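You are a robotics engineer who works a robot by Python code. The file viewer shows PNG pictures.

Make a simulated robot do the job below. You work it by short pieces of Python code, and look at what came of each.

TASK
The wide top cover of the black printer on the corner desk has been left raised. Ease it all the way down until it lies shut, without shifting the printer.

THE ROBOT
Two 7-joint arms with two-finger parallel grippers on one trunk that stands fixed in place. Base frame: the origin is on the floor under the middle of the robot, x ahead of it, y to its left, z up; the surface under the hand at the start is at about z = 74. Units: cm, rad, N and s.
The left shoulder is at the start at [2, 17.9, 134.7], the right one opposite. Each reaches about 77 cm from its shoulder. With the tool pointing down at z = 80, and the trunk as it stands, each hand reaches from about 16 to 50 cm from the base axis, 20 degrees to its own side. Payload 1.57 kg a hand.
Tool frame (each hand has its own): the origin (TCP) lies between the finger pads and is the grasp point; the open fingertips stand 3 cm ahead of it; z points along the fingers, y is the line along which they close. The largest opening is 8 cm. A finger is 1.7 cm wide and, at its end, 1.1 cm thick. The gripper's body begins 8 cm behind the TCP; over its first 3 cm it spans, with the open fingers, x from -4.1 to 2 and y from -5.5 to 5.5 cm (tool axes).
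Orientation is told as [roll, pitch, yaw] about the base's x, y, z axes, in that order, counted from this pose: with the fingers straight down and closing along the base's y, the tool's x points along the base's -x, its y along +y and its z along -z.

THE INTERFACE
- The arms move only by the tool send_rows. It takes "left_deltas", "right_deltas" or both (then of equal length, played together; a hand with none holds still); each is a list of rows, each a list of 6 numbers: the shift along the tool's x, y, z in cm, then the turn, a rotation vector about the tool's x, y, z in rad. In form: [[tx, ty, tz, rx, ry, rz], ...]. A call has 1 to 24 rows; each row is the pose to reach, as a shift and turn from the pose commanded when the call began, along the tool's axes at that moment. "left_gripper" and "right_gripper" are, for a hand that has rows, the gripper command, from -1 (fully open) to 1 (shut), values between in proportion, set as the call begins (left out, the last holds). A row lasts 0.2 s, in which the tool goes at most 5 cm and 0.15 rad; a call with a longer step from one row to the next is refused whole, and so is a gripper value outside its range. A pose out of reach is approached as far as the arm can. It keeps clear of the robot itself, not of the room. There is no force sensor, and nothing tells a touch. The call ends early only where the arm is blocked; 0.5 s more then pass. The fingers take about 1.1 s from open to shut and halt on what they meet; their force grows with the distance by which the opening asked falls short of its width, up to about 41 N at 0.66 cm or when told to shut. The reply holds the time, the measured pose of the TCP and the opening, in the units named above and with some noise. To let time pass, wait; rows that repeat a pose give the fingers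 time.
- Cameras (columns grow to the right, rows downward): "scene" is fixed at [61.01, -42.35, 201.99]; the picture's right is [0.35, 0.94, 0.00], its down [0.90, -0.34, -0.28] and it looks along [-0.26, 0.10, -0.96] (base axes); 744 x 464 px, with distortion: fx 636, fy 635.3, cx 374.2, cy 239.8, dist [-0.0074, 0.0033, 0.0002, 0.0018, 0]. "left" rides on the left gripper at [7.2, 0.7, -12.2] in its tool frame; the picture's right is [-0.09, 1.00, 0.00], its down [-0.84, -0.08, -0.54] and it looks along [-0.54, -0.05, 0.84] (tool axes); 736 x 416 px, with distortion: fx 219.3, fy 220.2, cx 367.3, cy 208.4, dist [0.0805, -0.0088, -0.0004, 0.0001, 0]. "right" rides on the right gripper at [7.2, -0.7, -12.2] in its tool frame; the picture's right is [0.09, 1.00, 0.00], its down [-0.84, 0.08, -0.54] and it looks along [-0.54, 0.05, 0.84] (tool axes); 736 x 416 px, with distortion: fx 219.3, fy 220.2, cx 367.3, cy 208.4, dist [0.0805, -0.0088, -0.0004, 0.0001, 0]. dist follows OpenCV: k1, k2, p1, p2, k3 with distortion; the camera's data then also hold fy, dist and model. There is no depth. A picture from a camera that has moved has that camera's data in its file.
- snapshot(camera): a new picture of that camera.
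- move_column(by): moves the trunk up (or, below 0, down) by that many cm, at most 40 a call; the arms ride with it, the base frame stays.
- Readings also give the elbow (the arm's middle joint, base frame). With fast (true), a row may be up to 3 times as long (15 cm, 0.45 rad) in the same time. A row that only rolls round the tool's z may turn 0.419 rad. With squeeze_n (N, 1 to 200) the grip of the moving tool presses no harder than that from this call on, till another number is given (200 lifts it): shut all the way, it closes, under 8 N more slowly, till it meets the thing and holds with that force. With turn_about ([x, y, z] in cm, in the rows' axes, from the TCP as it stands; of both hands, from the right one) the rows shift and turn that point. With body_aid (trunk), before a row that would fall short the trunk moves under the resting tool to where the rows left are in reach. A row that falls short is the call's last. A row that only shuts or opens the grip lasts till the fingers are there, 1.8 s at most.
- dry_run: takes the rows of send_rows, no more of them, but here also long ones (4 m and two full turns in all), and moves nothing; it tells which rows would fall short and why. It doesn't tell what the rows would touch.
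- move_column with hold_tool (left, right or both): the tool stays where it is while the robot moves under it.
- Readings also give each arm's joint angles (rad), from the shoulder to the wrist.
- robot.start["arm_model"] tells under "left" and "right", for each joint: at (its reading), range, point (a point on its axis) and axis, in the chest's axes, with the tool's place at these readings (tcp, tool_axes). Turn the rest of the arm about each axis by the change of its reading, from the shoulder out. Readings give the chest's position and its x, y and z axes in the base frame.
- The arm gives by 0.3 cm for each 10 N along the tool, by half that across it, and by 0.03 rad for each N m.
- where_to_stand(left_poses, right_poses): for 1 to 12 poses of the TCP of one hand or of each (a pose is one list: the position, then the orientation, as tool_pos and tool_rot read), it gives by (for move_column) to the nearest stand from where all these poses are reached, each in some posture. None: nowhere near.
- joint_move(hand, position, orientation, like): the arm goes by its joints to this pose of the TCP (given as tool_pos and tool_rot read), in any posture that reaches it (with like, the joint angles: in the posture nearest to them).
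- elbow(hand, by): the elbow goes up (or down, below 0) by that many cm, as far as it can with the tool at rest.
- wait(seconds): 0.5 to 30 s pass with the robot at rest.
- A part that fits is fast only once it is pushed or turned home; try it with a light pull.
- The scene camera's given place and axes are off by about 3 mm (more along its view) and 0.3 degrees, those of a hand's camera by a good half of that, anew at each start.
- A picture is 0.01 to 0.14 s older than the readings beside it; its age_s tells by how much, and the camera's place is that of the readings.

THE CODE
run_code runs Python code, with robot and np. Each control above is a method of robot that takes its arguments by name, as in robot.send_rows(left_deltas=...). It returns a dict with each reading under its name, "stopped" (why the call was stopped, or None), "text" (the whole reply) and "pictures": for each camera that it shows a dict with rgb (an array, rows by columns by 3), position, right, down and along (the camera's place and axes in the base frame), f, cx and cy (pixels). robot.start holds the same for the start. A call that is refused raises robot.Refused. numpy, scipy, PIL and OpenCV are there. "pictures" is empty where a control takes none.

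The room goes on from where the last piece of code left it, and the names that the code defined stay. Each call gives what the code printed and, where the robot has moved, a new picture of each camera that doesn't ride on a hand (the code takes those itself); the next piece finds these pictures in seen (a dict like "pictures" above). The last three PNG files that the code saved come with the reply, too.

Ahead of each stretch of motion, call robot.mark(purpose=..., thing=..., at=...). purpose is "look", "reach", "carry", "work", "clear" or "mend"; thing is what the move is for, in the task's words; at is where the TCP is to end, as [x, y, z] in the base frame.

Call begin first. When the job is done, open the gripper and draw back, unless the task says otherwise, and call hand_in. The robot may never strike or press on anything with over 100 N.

Request:
begin()

```text
The code runs in /workdir/runs/start0.
time_s: 0.0
left_tool_pos: [33.56, -5.39, 140.7]
left_tool_rot: [0.001, 0.001, 0.0]
left_width: 8.01
left_joint angles: [2.079, 0.096, -1.276, 1.33, -1.117, 1.988, -1.731]
left_elbow: [26.99, 17.89, 149.61]
right_tool_pos: [24.07, -32.06, 139.26]
right_tool_rot: [0.0, 0.001, 0.0]
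right_width: 8.0
right_joint angles: [0.195, 2.072, 0.405, 1.929, -0.853, 1.897, -2.604]
right_elbow: [1.57, -42.99, 150.02]
trunk travel left (down, up): [-40.0, 17.0]
chest position: [-0.03, -0.03, 134.74]
chest axes: [[1.0, 0.0, 0.0], [0.0, 1.0, 0.0], [0.0, 0.0, 1.0]]
at 0 s; pictures: scene
```

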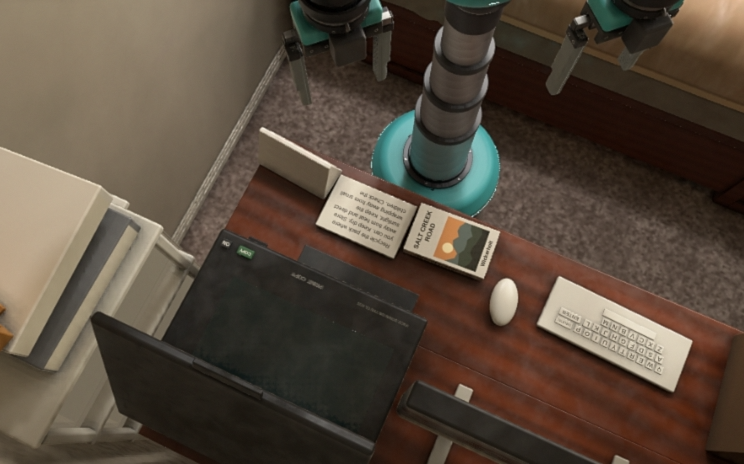

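```python
from PIL import Image
import cv2, json
print(robot.start.keys())
for c in ['scene','left','right']:
    r=robot.snapshot(camera=c)
    p=r['pictures'][c]
    print(c,{k:v for k,v in p.items() if k!='rgb'})
    globals()['P0_'+c]=p
    im=Image.fromarray(p['rgb']); im.resize((im.width*2,im.height*2),Image.LANCZOS).save(c+'.png')
print(robot.start['arm_model'])
print(robot.start['text'])
```

```text
dict_keys(['stopped', 'text', 'time_s', 'left_tool_pos', 'left_tool_rot', 'left_width', 'left_joint angles', 'left_elbow', 'right_tool_pos', 'right_tool_rot', 'right_width', 'right_joint angles', 'right_elbow', 'trunk travel left (down, up)', 'chest position', 'chest axes', 'pictures', 'arm_model'])
scene {'position': array([ 61.01, -42.35, 201.99]), 'right': array([0.3543, 0.9351, 0.    ]), 'down': array([ 0.8979, -0.3402, -0.2795]), 'along': array([-0.2614,  0.099 , -0.9601]), 'f': 636.0, 'cx': 374.2, 'cy': 239.8, 'fy': 635.3, 'dist': array([-0.0074,  0.0033,  0.0002,  0.0018,  0.    ]), 'model': 'radial', 'age_s': 0.056}
left {'position': array([ 26.36,  -4.76, 152.87]), 'right': array([ 9.130e-02,  9.958e-01, -7.000e-04]), 'down': array([ 0.8371, -0.0763,  0.5416]), 'along': array([ 0.5393, -0.0501, -0.8406]), 'f': 219.3, 'cx': 367.3, 'cy': 208.4, 'fy': 220.2, 'dist': array([ 0.0805, -0.0088, -0.0004,  0.0001,  0.    ]), 'model': 'radial', 'age_s': 0.035}
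right {'position': array([ 16.9 , -32.69, 151.38]), 'right': array([-9.240e-02,  9.957e-01,  3.000e-04]), 'down': array([0.8366, 0.0774, 0.5424]), 'along': array([ 0.5401,  0.0503, -0.8401]), 'f': 219.3, 'cx': 367.3, 'cy': 208.4, 'fy': 220.2, 'dist': array([ 0.0805, -0.0088, -0.0004,  0.0001,  0.    ]), 'model': 'radial', 'age_s': 0.038}
{'left': {'at': [2.07956, 0.09599, -1.27496, 1.33081, -1.11788, 1.98845, -1.73119], 'range': [[-1.15192, 2.96706], [-0.40143, 2.56563], [-2.56563, 2.56563], [0.03491, 2.51327], [-2.86234, 2.86234], [-2.00713, 2.00713], [-3.00197, 3.00197]], 'point': [[2.0, 11.32, 0.0], [2.0, 17.92, 0.0], [9.59, 18.76, 4.24], [27.14, 18.02, 14.97], [30.83, 11.16, 19.59], [33.51, -5.33, 27.01], [33.51, -5.33, 21.51]], 'axis': [[0.0, -1.0, 0.0], [-0.4871, 0.0, 0.8734], [-0.8693, -0.0958, -0.4849], [0.4903, -0.2901, -0.8218], [-0.1465, 0.9021, -0.4059], [0.9871, 0.1602, -0.0002], [0.0001, 0.0003, 1.0]], 'slides': [False, False, False, False, False, False, False], 'tcp': [33.51, -5.34, 6.01], 'tool_axes': [[-1.0, -0.0005, 0.0001], [-0.0005, 1.0, -0.0003], [-0.0001, -0.0003, -1.0]]}, 'right': {'at': [0.19583, 2.07153, 0.40527, 1.92929, -0.85364, 1.8963, -2.60421], 'range': [[-1.15192, 2.96706], [-0.40143, 2.56563], [-2.56563, 2.56563], [0.03491, 2.51327], [-2.86234, 2.86234], [-2.00713, 2.00713], [-3.00197, 3.00197]], 'point': [[2.0, -11.32, 0.0], [2.0, -17.92, 0.0], [1.18, -25.59, 4.11], [1.64, -42.93, 15.18], [9.22, -40.9, 19.69], [24.1, -32.03, 25.54], [24.1, -32.03, 20.04]], 'axis': [[0.0, -1.0, 0.0], [-0.9809, 0.0, -0.1946], [-0.0934, -0.8772, 0.4709], [-0.5435, 0.4412, 0.7141], [0.8139, 0.485, 0.3199], [-0.5119, 0.8591, 0.0], [0.0001, 0.0, -1.0]], 'slides': [False, False, False, False, False, False, False], 'tcp': [24.1, -32.03, 4.54], 'tool_axes': [[-1.0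, 0.0, -0.0001], [0.0, 1.0, 0.0], [0.0001, 0.0, -1.0]]}}
time_s: 0.0
left_tool_pos: [33.56, -5.39, 140.7]
left_tool_rot: [0.001, 0.001, 0.0]
left_width: 8.01
left_joint angles: [2.079, 0.096, -1.276, 1.33, -1.117, 1.988, -1.731]
left_elbow: [26.99, 17.89, 149.61]
right_tool_pos: [24.07, -32.06, 139.26]
right_tool_rot: [0.0, 0.001, 0.0]
right_width: 8.0
right_joint angles: [0.195, 2.072, 0.405, 1.929, -0.853, 1.897, -2.604]
right_elbow: [1.57, -42.99, 150.02]
trunk travel left (down, up): [-40.0, 17.0]
chest position: [-0.03, -0.03, 134.74]
chest axes: [[1.0, 0.0, 0.0], [0.0, 1.0, 0.0], [0.0, 0.0, 1.0]]
at 0 s; pictures: scene.png, left.png, right.png
```

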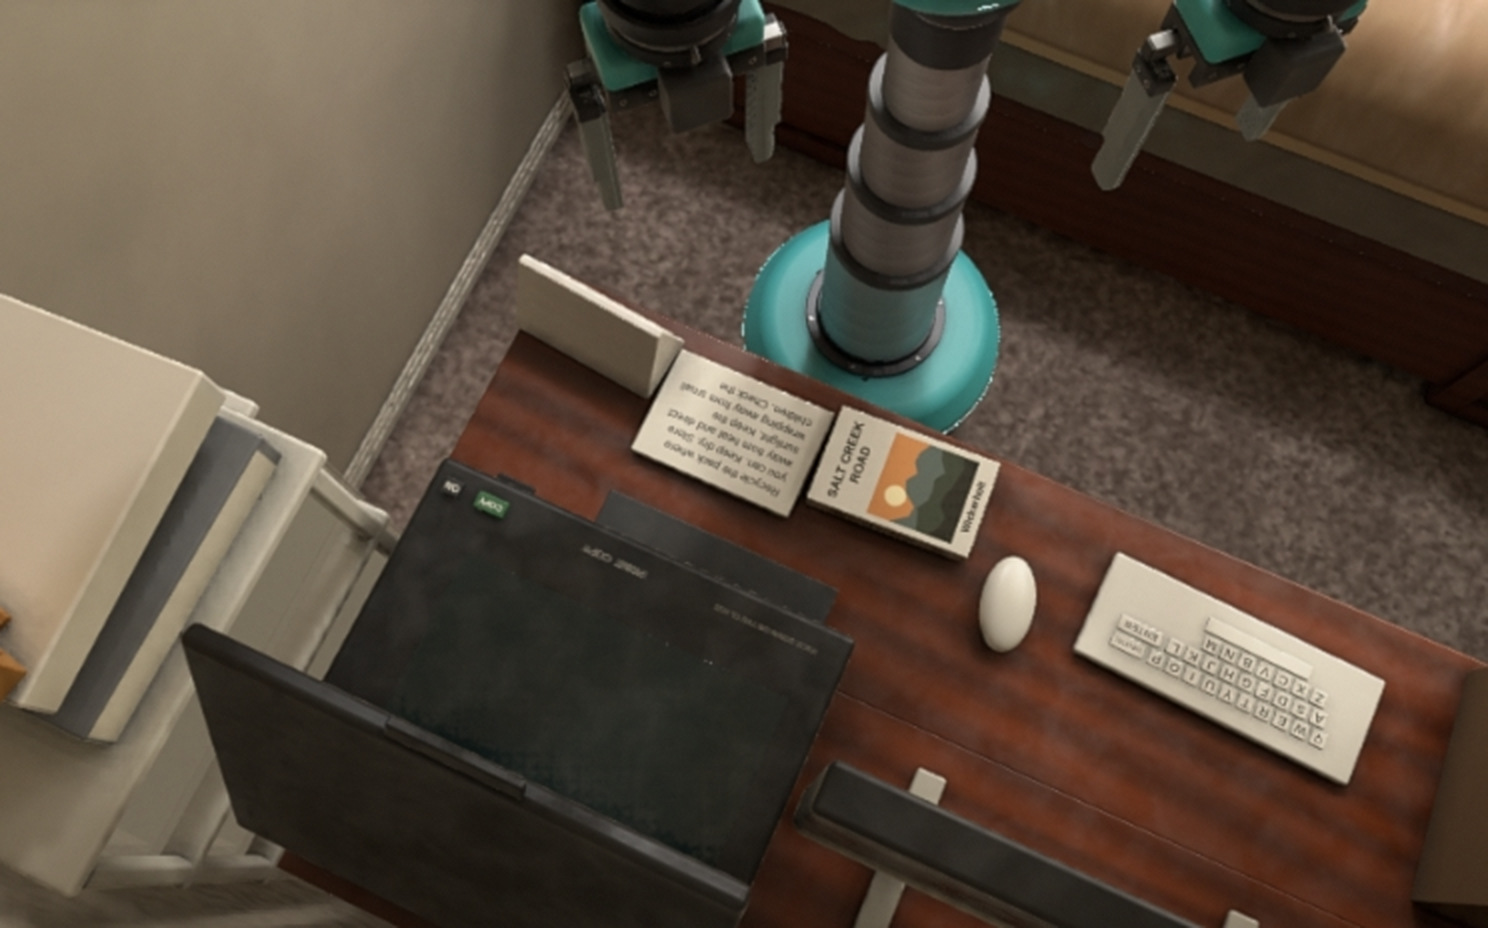

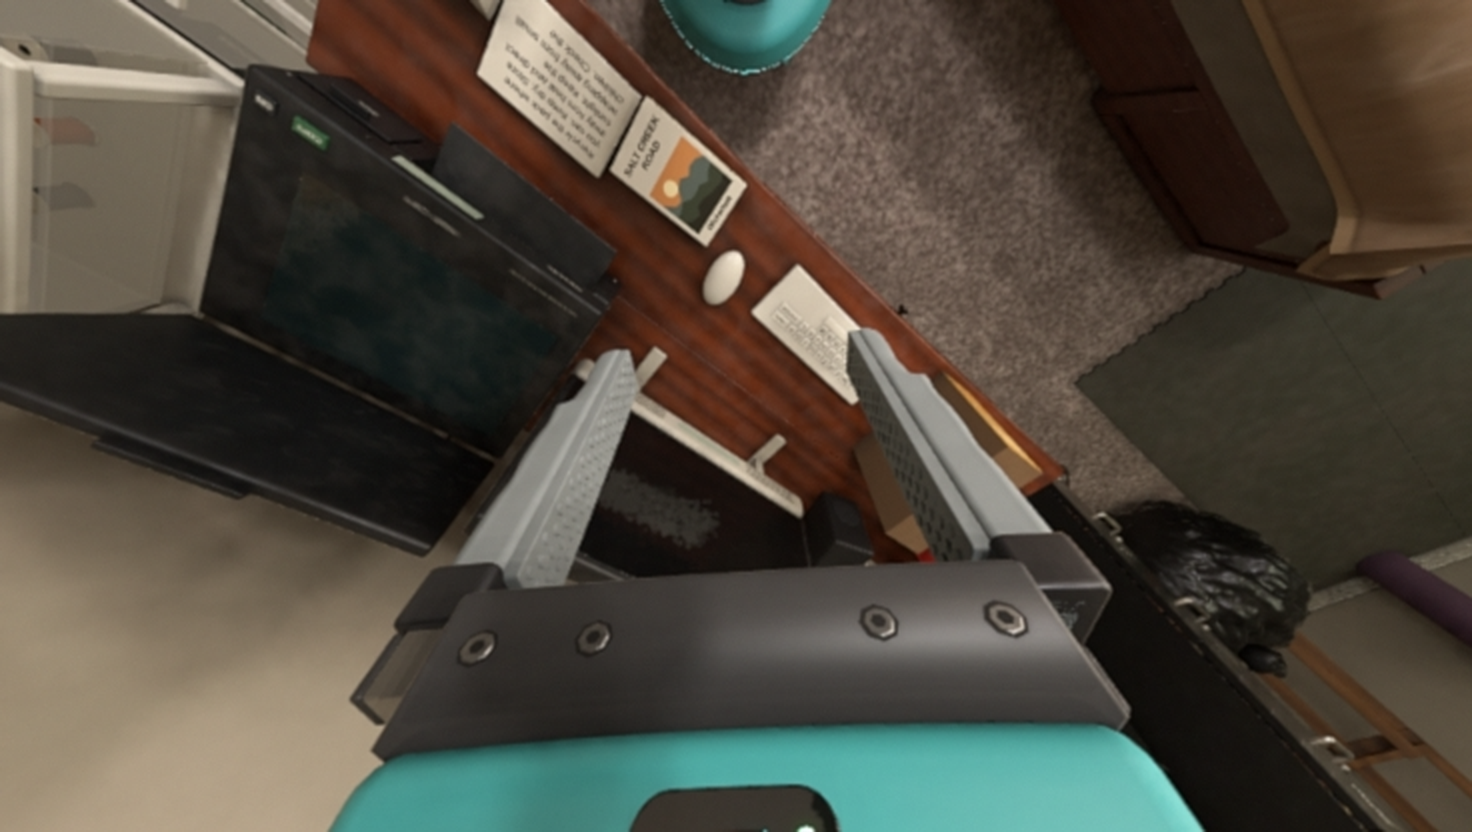

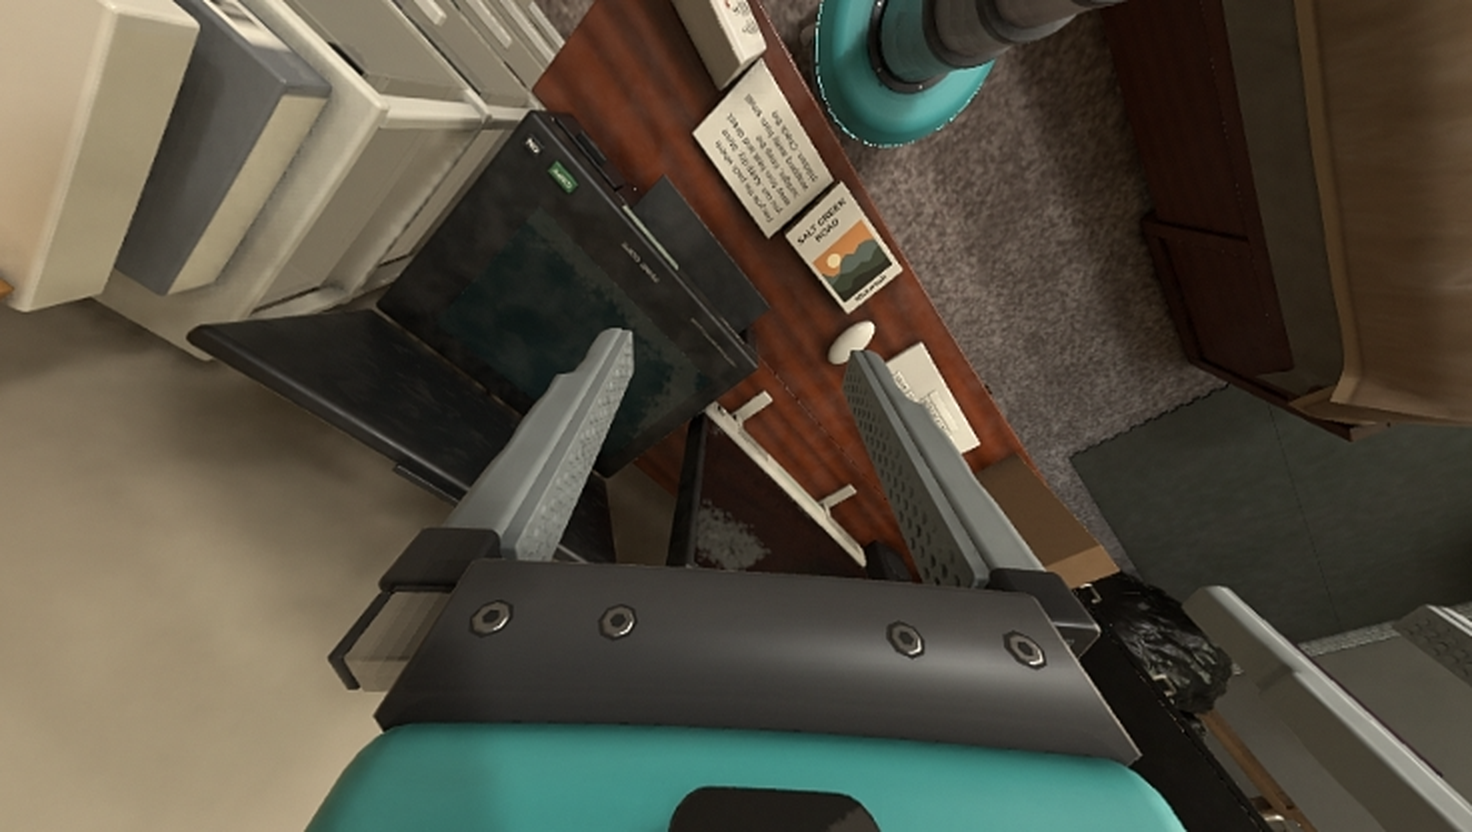

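```python
def Kof(p): return np.array([[p['f'],0,p['cx']],[0,p['fy'],p['cy']],[0,0,1]])
def Rof(p): return np.array([p['right'],p['down'],p['along']])
def ray(p,uv):
    n=cv2.undistortPointsIter(np.array([[uv]],float),Kof(p),np.array(p['dist'],float),None,None,(3,100,1e-10))[0,0]
    d=Rof(p).T@np.array([n[0],n[1],1]); return np.array(p['position']),d/np.linalg.norm(d)
def proj(p,X):
    X=np.atleast_2d(X).astype(float); c=(X-p['position'])@Rof(p).T
    return cv2.projectPoints(c,np.zeros(3),np.zeros(3),Kof(p),np.array(p['dist'],float))[0][:,0]
def tri(obs):
    A=np.zeros((3,3));b=np.zeros(3)
    for p,uv in obs:
        o,d=ray(p,uv);M=np.eye(3)-np.outer(d,d);A+=M;b+=M@o
    X=np.linalg.solve(A,b)
    return X,[np.round(proj(p,X)[0]-uv,1) for p,uv in obs]
def onz(p,uv,z):
    o,d=ray(p,uv);return o+d*(z-o[2])/d[2]
def crop(p,box,s,name,gamma=0.6,pts=None,grid=20):
    from PIL import ImageDraw
    a=(255*(p['rgb']/255.)**gamma).astype('uint8')
    x0,y0,x1,y1=box
    im=Image.fromarray(a).crop(box).resize(((x1-x0)*s,(y1-y0)*s),Image.BICUBIC)
    d=ImageDraw.Draw(im)
    if grid:
        for x in range((x0//grid+1)*grid,x1,grid):
            d.line([((x-x0+.5)*s,0),((x-x0+.5)*s,8)],fill='yellow');d.text(((x-x0+.5)*s+2,8),str(x),fill='yellow')
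        for y in range((y0//grid+1)*grid,y1,grid):
            d.line([(0,(y-y0+.5)*s),(8,(y-y0+.5)*s)],fill='yellow');d.text((10,(y-y0+.5)*s-5),str(y),fill='yellow')
    if pts is not None:
        for u,v in pts:
            u=(u-x0+.5)*s;v=(v-y0+.5)*s
            d.ellipse([u-2,v-2,u+2,v+2],fill='red')
    im.save(name)
crop(P0_scene,(80,210,450,464),4,'a.png')
crop(P0_left,(0,20,330,300),4,'b.png')
crop(P0_right,(80,40,400,300),4,'c.png')
```

```text
at 0 s; pictures: a.png, b.png, c.png
```

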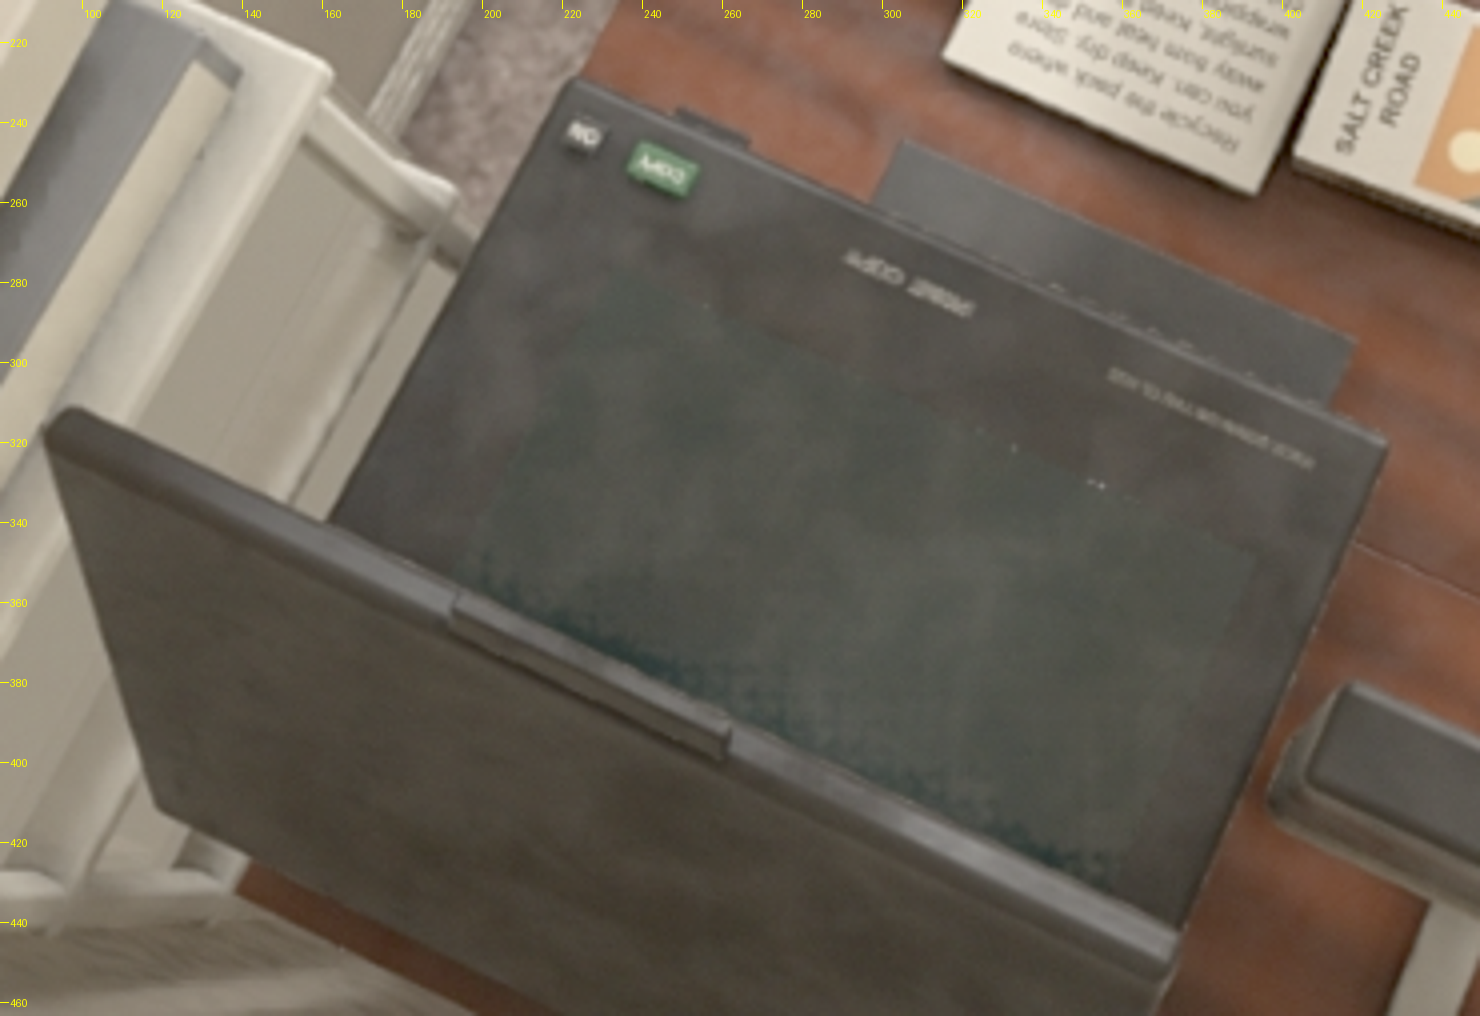

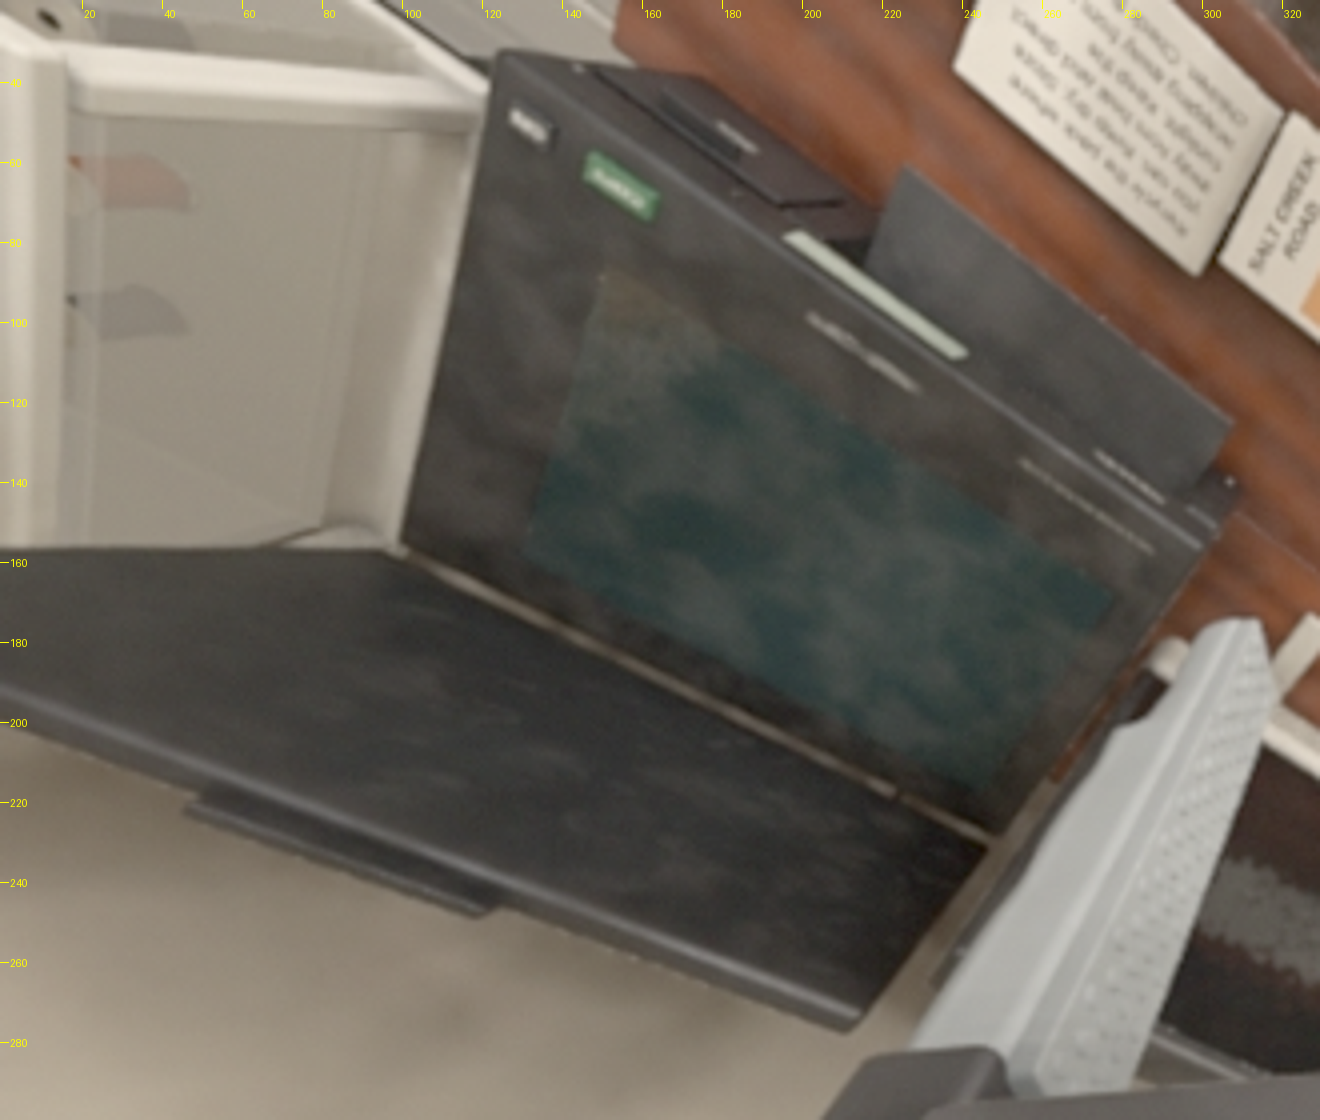

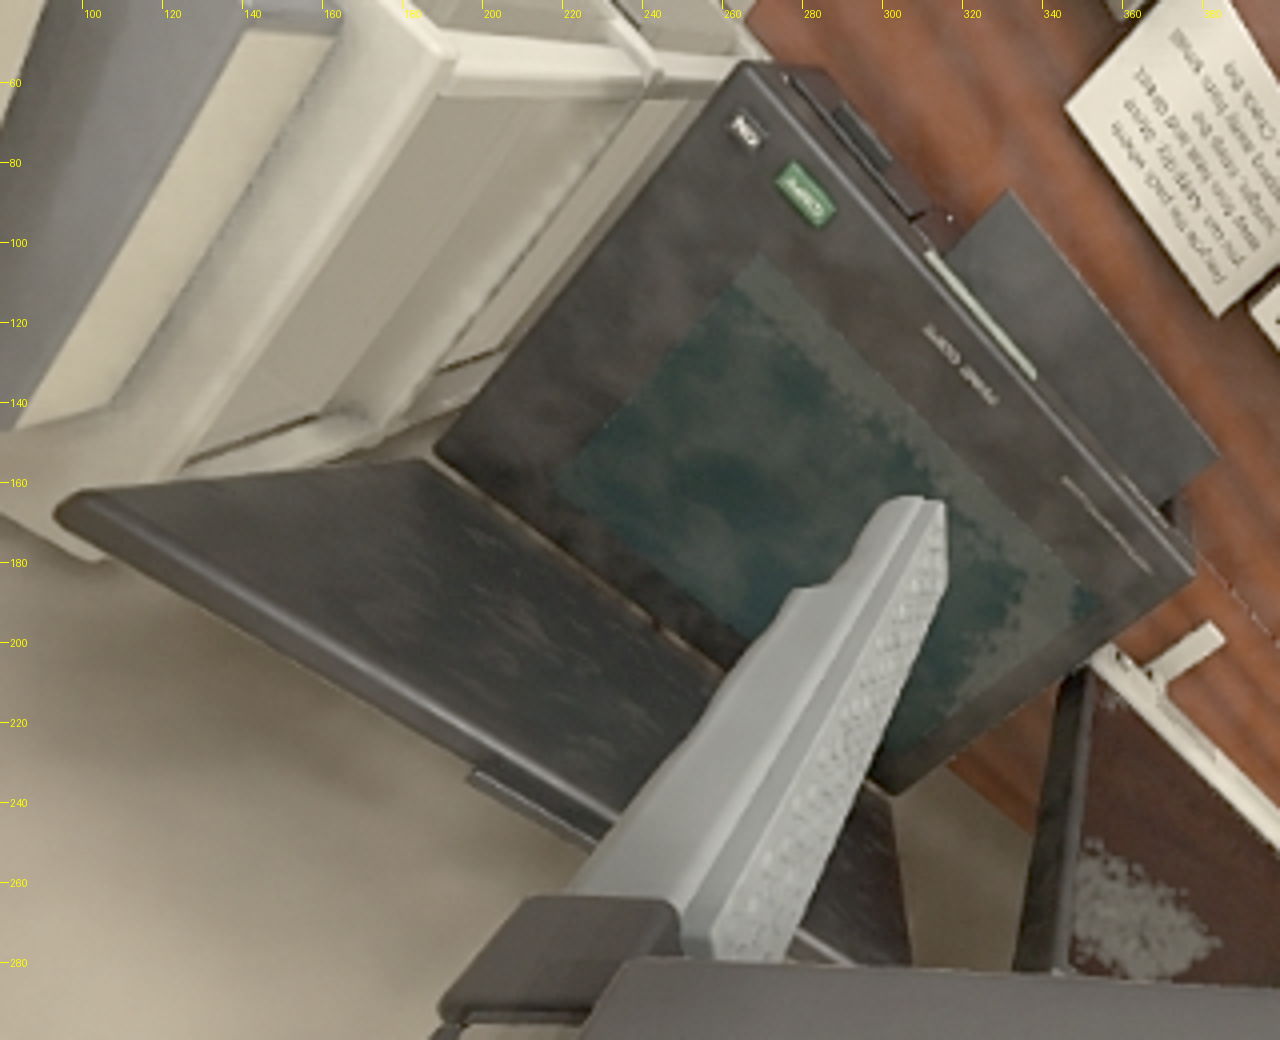

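```python
np.set_printoptions(precision=2,suppress=True,linewidth=150)
S,L,R=P0_scene,P0_left,P0_right
def s(x,y): return (S,(80+x/4-.5,210+y/4-.5))
def l(x,y): return (L,(0+x/4-.5,20+y/4-.5))
def r_(x,y): return (R,(80+x/4-.5,40+y/4-.5))
F={
'copy':[s(663,169),l(622,186),r_(806,194)],
'on':[s(583,133),l(530,126),r_(745,131)],
'frontR':[s(572,78),l(499,50),r_(742,62)],
'frontL':[s(1387,440),l(1203,549),r_(1194,577)],
'backR':[l(400,541),r_(433,447)],
'backL':[l(996,838),r_(895,796)],
'lid_in_R':[s(72,407),r_(82,492)],
'lid_out_R':[s(44,432),r_(55,515)],
'lid_in_L':[s(1176,936),l(860,1015)],
'lid_out_L':[s(1165,975),l(848,1032)],
'tabR':[s(452,615),l(186,811),r_(469,777)],
'tabL':[s(725,750),l(480,917)],
'lidbotR':[l(390,550),r_(425,459)],
'lidbotL':[l(988,848),r_(890,800)],
'paper':[s(944,58),l(954,68),r_(1065,105)],
'paper2':[s(1256,194),l(1198,274),r_(1218,316)],
'tray':[s(903,141),l(906,166),r_(1010,189)],
'tray2':[s(1357,342),l(1234,423),r_(1220,457)],
}
X={}
for k,o in F.items():
    X[k],e=tri(o);print(k,X[k],e)
```

```text
copy [ 24.12 -53.43  89.43] [array([ 1.4, -0.5]), array([1. , 0.4]), array([-1.8, -0.5])]
on [ 21.32 -56.34  89.67] [array([ 1.4, -0.2]), array([0.8, 0.3]), array([-1.8, -0.7])]
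frontR [ 18.18 -56.19  88.89] [array([ 0.9, -0.6]), array([1.5, 0.7]), array([-1.8, -0.5])]
frontL [ 47.42 -26.84  88.97] [array([ 2.2, -0.7]), array([-0.1,  0.2]), array([-1.2, -0.4])]
backR [ 42.57 -79.68  90.1 ] [array([ 0.1, -0.6]), array([-0.2,  0.6])]
backL [ 71.02 -50.81  90.53] [array([ 0.1, -0.3]), array([-0.1,  0.3])]
lid_in_R [ 34.28 -71.88 117.31] [array([1.5, 0.6]), array([-2.2, -0.7])]
lid_out_R [ 35.01 -72.69 117.89] [array([2.1, 0.9]), array([-3.1, -0.9])]
lid_in_L [ 63.25 -43.14 117.33] [array([1.3, 0.7]), array([-0.8, -0.4])]
lid_out_L [ 64.17 -43.92 117.71] [array([0.8, 0.4]), array([-0.5, -0.2])]
tabR [ 45.76 -61.26 119.29] [array([ 2.1, -0.1]), array([ 1.4, -0.1]), array([-2.7, -0.1])]
tabL [ 52.78 -54.61 119.17] [array([-0.,  0.]), array([-0., -0.])]
lidbotR [ 42.95 -79.62  91.11] [array([ 0.1, -0.2]), array([-0.1,  0.2])]
lidbotL [ 71.22 -51.17  91.23] [array([ 0.3, -1. ]), array([-0.4,  0.9])]
paper [ 18.47 -39.24  74.33] [array([ 1. , -1.1]), array([1. , 0.5]), array([-1.6, -0.1])]
paper2 [ 31.18 -26.37  74.09] [array([ 1.8, -1.2]), array([0.4, 0.5]), array([-1.6, -0.3])]
tray [ 23.53 -42.64  78.93] [array([ 1.6, -0.8]), array([0.7, 0.2]), array([-1.8, -0.3])]
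tray2 [ 41.07 -25.06  78.86] [array([ 1.7, -1.2]), array([0.3, 0.7]), array([-1.4, -0.5])]
at 0 s; pictures: none, as the robot has not moved
```

```python
from scipy.optimize import least_squares
from scipy.spatial.transform import Rotation as Rot
def adj(p,v):
    q=dict(p);Q=Rot.from_rotvec(v[3:6]).as_matrix()
    q['position']=np.array(p['position'])+v[:3]
    for k in('right','down','along'):q[k]=Q@np.array(p[k])
    return q
cams=[S,L,R];idx={id(c):i for i,c in enumerate(cams)}
keys=list(F)
def res(v):
    cs=[adj(c,v[6*i:6*i+6]) for i,c in enumerate(cams)]
    out=[]
    for j,k in enumerate(keys):
        P=v[18+3*j:21+3*j]
        for p,uv in F[k]:
            out+=list((proj(cs[idx[id(p)]],P)[0]-uv)/0.6)
    sg=np.array([.3,.3,.45,.005,.005,.005]+[.2,.2,.2,.004,.004,.004]*2)
    return np.r_[out,v[:18]/sg]
v0=np.r_[np.zeros(18),np.concatenate([X[k] for k in keys])]
sol=least_squares(res,v0,loss='soft_l1')
print(sol.cost); print(np.round(sol.x[:18].reshape(3,6)*[1,1,1,57.3,57.3,57.3],2))
Sa,La,Ra=[adj(c,sol.x[6*i:6*i+6]) for i,c in enumerate(cams)]
Xa={k:sol.x[18+3*j:21+3*j] for j,k in enumerate(keys)}
w=(Xa['frontL']-Xa['frontR'])+(Xa['backL']-Xa['backR'])+(Xa['lid_in_L']-Xa['lid_in_R']);w[2]=0;w/=np.linalg.norm(w)
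fw=np.array([-w[1],w[0],0]);print(w,fw,np.degrees(np.arctan2(w[1],w[0])))
for k in keys:print(k,Xa[k],'w,f,z',np.array([Xa[k]@w,Xa[k]@fw,Xa[k][2]]))
crop(S,(180,345,275,410),12,'a.png',grid=10)
crop(L,(35,200,140,260),12,'b.png',grid=10)
crop(S,(240,100,430,270),6,'c.png',grid=10)
```

```text
6.221446594454444
[[-0.01  0.16  0.04  0.28  0.11  0.17]
 [ 0.09 -0.01 -0.05  0.08  0.01 -0.04]
 [-0.08 -0.06  0.04 -0.11 -0.08 -0.06]]
[0.7  0.71 0.  ] [-0.71  0.7   0.  ] 45.27969154118163
copy [ 24.1  -53.04  89.97] w,f,z [-20.73 -54.44  89.97]
on [ 21.33 -55.93  90.17] w,f,z [-24.74 -54.51  90.17]
frontR [ 18.2  -55.78  89.45] w,f,z [-26.83 -52.18  89.45]
frontL [ 47.22 -26.63  89.54] w,f,z [ 14.3  -52.29  89.54]
backR [ 42.88 -80.64  89.17] w,f,z [-27.13 -87.21  89.17]
backL [ 71.53 -51.21  89.92] w,f,z [ 13.95 -86.86  89.92]
lid_in_R [ 34.15 -71.42 117.73] w,f,z [-26.72 -74.52 117.73]
lid_out_R [ 34.89 -72.23 118.26] w,f,z [-26.77 -75.62 118.26]
lid_in_L [ 62.97 -42.66 117.59] w,f,z [ 14.   -74.76 117.59]
lid_out_L [ 63.91 -43.41 117.98] w,f,z [ 14.12 -75.96 117.98]
tabR [ 45.61 -60.93 119.47] w,f,z [-11.2  -75.28 119.47]
tabL [ 52.63 -54.06 119.41] w,f,z [ -1.38 -75.44 119.41]
lidbotR [ 43.27 -80.6   90.19] w,f,z [-26.82 -87.46  90.19]
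lidbotL [ 71.61 -51.5   90.77] w,f,z [ 13.8  -87.12  90.77]
paper [ 18.49 -38.92  75.04] w,f,z [-14.65 -40.52  75.04]
paper2 [ 31.1  -26.16  74.77] w,f,z [  3.3  -40.51  74.77]
tray [ 23.51 -42.32  79.58] w,f,z [-13.52 -46.49  79.58]
tray2 [ 40.94 -24.85  79.5 ] w,f,z [ 11.15 -46.57  79.5 ]
at 0 s; pictures: a.png, b.png, c.png
```

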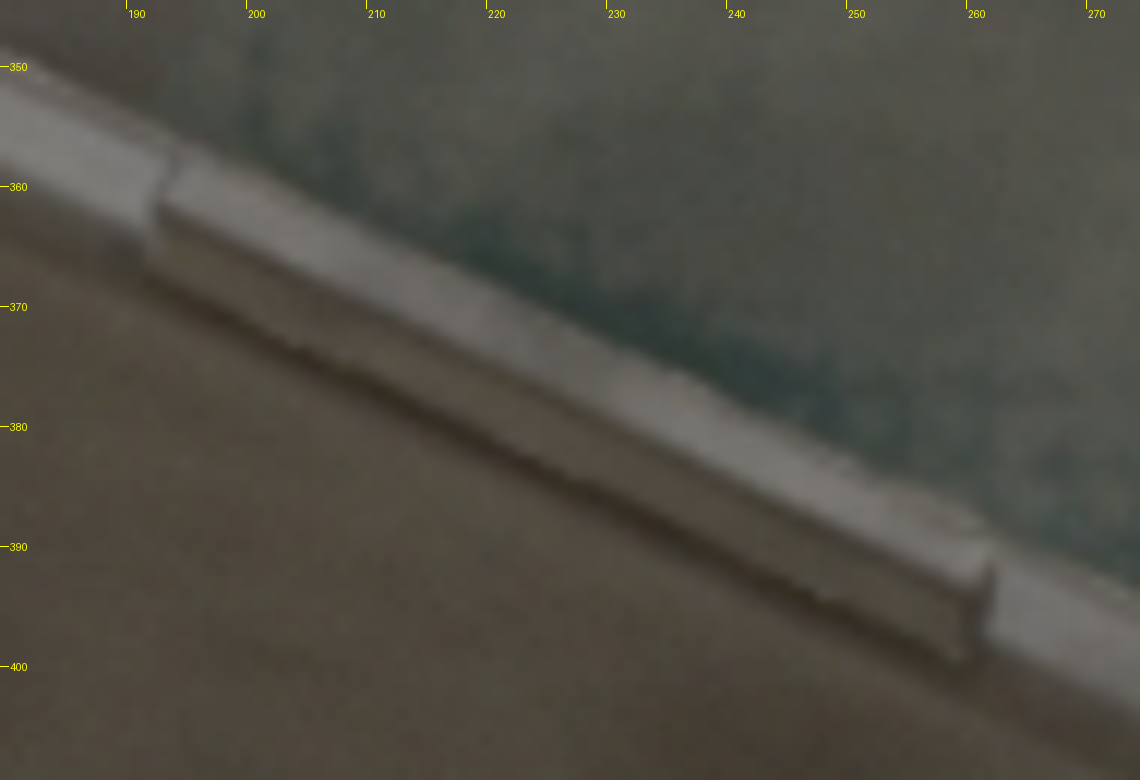

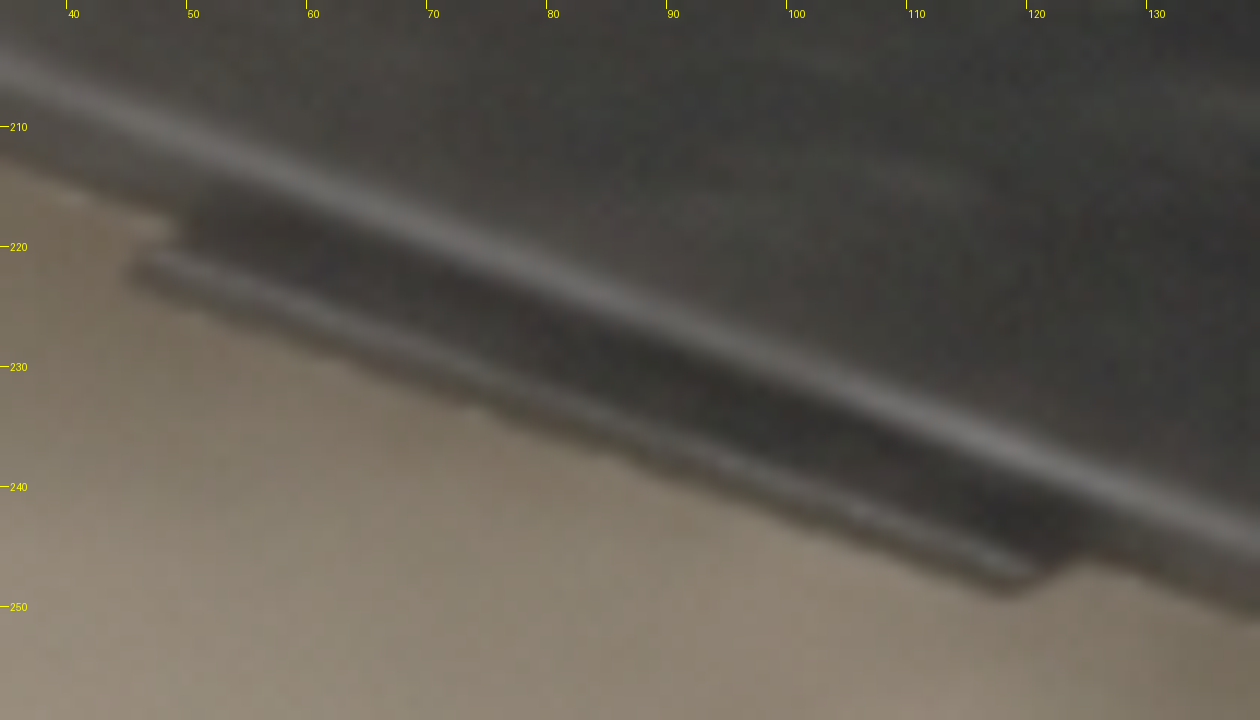

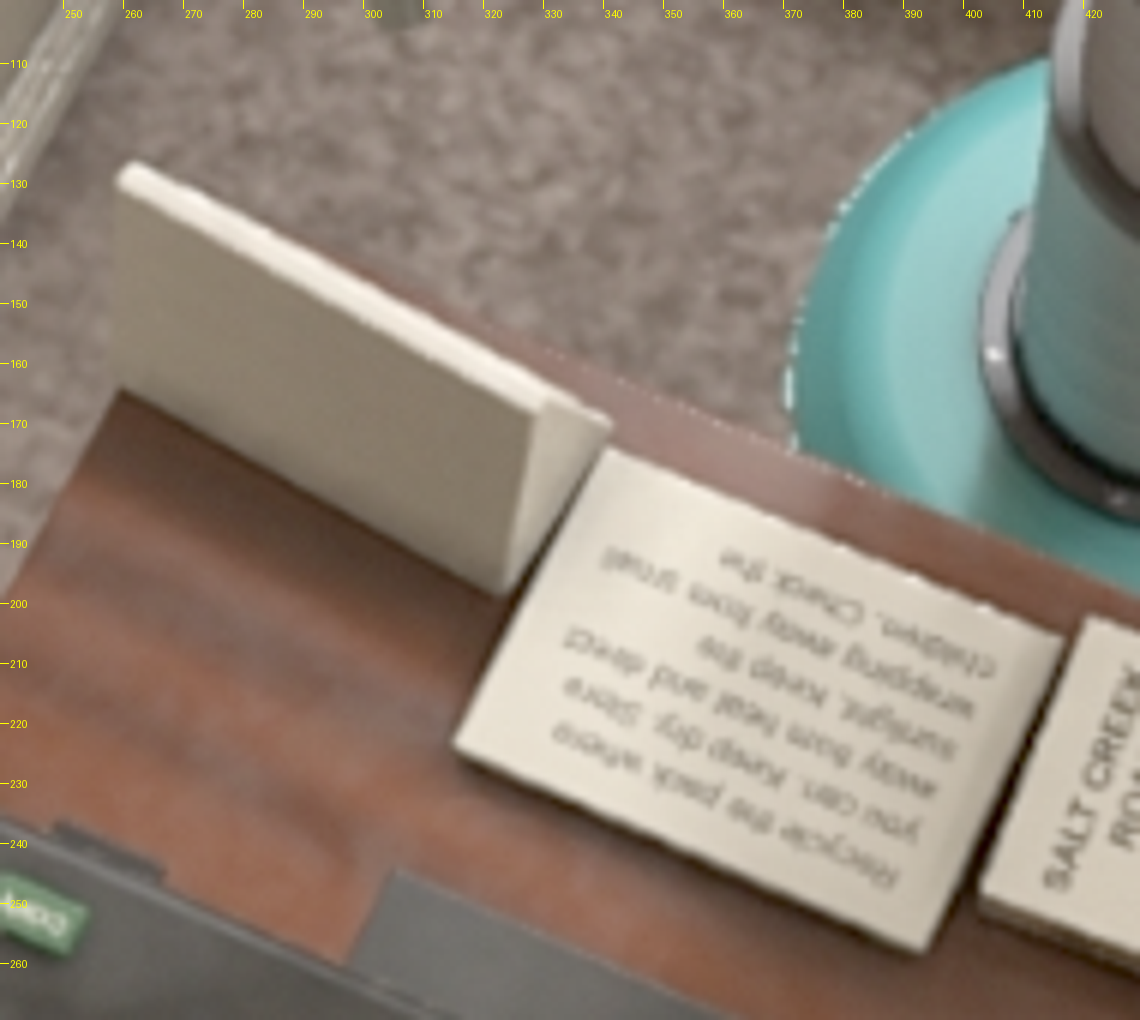

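```python
Z=np.array([0,0,1.])
def B(wv,f,z): return w*wv+fw*f+Z*z
def wfz(P): P=np.array(P);return np.array([P@w,P@fw,P[2]])
cal,e=tri([(Sa,(330,167)),(Ra,(377,30))]);print('calendar top',wfz(cal),e)
print(wfz(onz(Sa,(323,198.5),74.3)),wfz(onz(Sa,(341,170),74.3)),wfz(onz(Sa,(259,164.5),74.3)))
R0=np.diag([-1.,1,-1])
def Rtool(rpy): return Rot.from_euler('xyz',rpy).as_matrix()@R0
def rpy_of(M): return Rot.from_matrix(M@R0.T).as_euler('xyz')
def ori(phi):
    p=np.radians(phi);z=-(np.cos(p)*fw+np.sin(p)*Z);y=np.sin(p)*fw-np.cos(p)*Z
    return np.c_[np.cross(y,z),y,z]
st=robot.start
cmdP=np.array(st['right_tool_pos']);cmdR=Rtool(st['right_tool_rot'])
def rows_from(poses,P=None,M=None):
    P=cmdP if P is None else P;M=cmdR if M is None else M
    return [list(map(float,np.r_[M.T@(p-P),Rot.from_matrix(M.T@m).as_rotvec()])) for p,m in poses]
H=np.array([-87.6,89.9])
def lidpt(th,r,n,wv=-6.3):
    t=np.radians(th);return B(wv,H[0]+r*np.cos(t)-n*np.sin(t),H[1]+r*np.sin(t)+n*np.cos(t))
print(wfz(lidpt(65,32,1.3)))
for d in (0,15):
    poses=[(lidpt(65,42,1.3),ori(65+d))]+[(lidpt(t,34,1.3),ori(t+d)) for t in np.linspace(65,0,14)]
    print(robot.dry_run(right_deltas=rows_from(poses))['text'])
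crop(S,(270,0,410,115),9,'a.png',grid=10)
crop(S,(530,0,690,105),8,'b.png',grid=10)
crop(R,(200,140,530,310),4,'c.png',grid=10)
```

```text
calendar top [-15.01 -29.92  82.52] [array([ 3.1, -0.6]), array([-2.6, -1. ])]
[-15.75 -34.53  74.3 ] [-15.02 -27.01  74.3 ] [-31.8  -33.14  74.3 ]
[ -6.3  -75.25 119.45]
right hand would fall short: row 1, 2, 3, 4, 5, 6, 7, 8, 9, 10, 11, 12, 13, 14, 15 (row 1: joint 6, 7 at its end (1 is at the shoulder); short by 22.0 cm and 0.593 rad; another posture of the arm reaches the last pose; with body_aid the robot looks for a place from which the rows are in reach)
right hand would fall short: row 1, 2, 3, 4, 5, 6, 7, 8, 9, 10, 11, 12, 13, 14, 15 (row 1: joint 6, 7 at its end (1 is at the shoulder); short by 22.7 cm and 0.541 rad; another posture of the arm reaches the last pose; with body_aid the robot looks for a place from which the rows are in reach)
at 0 s; pictures: scene, a.png, b.png, c.png
```

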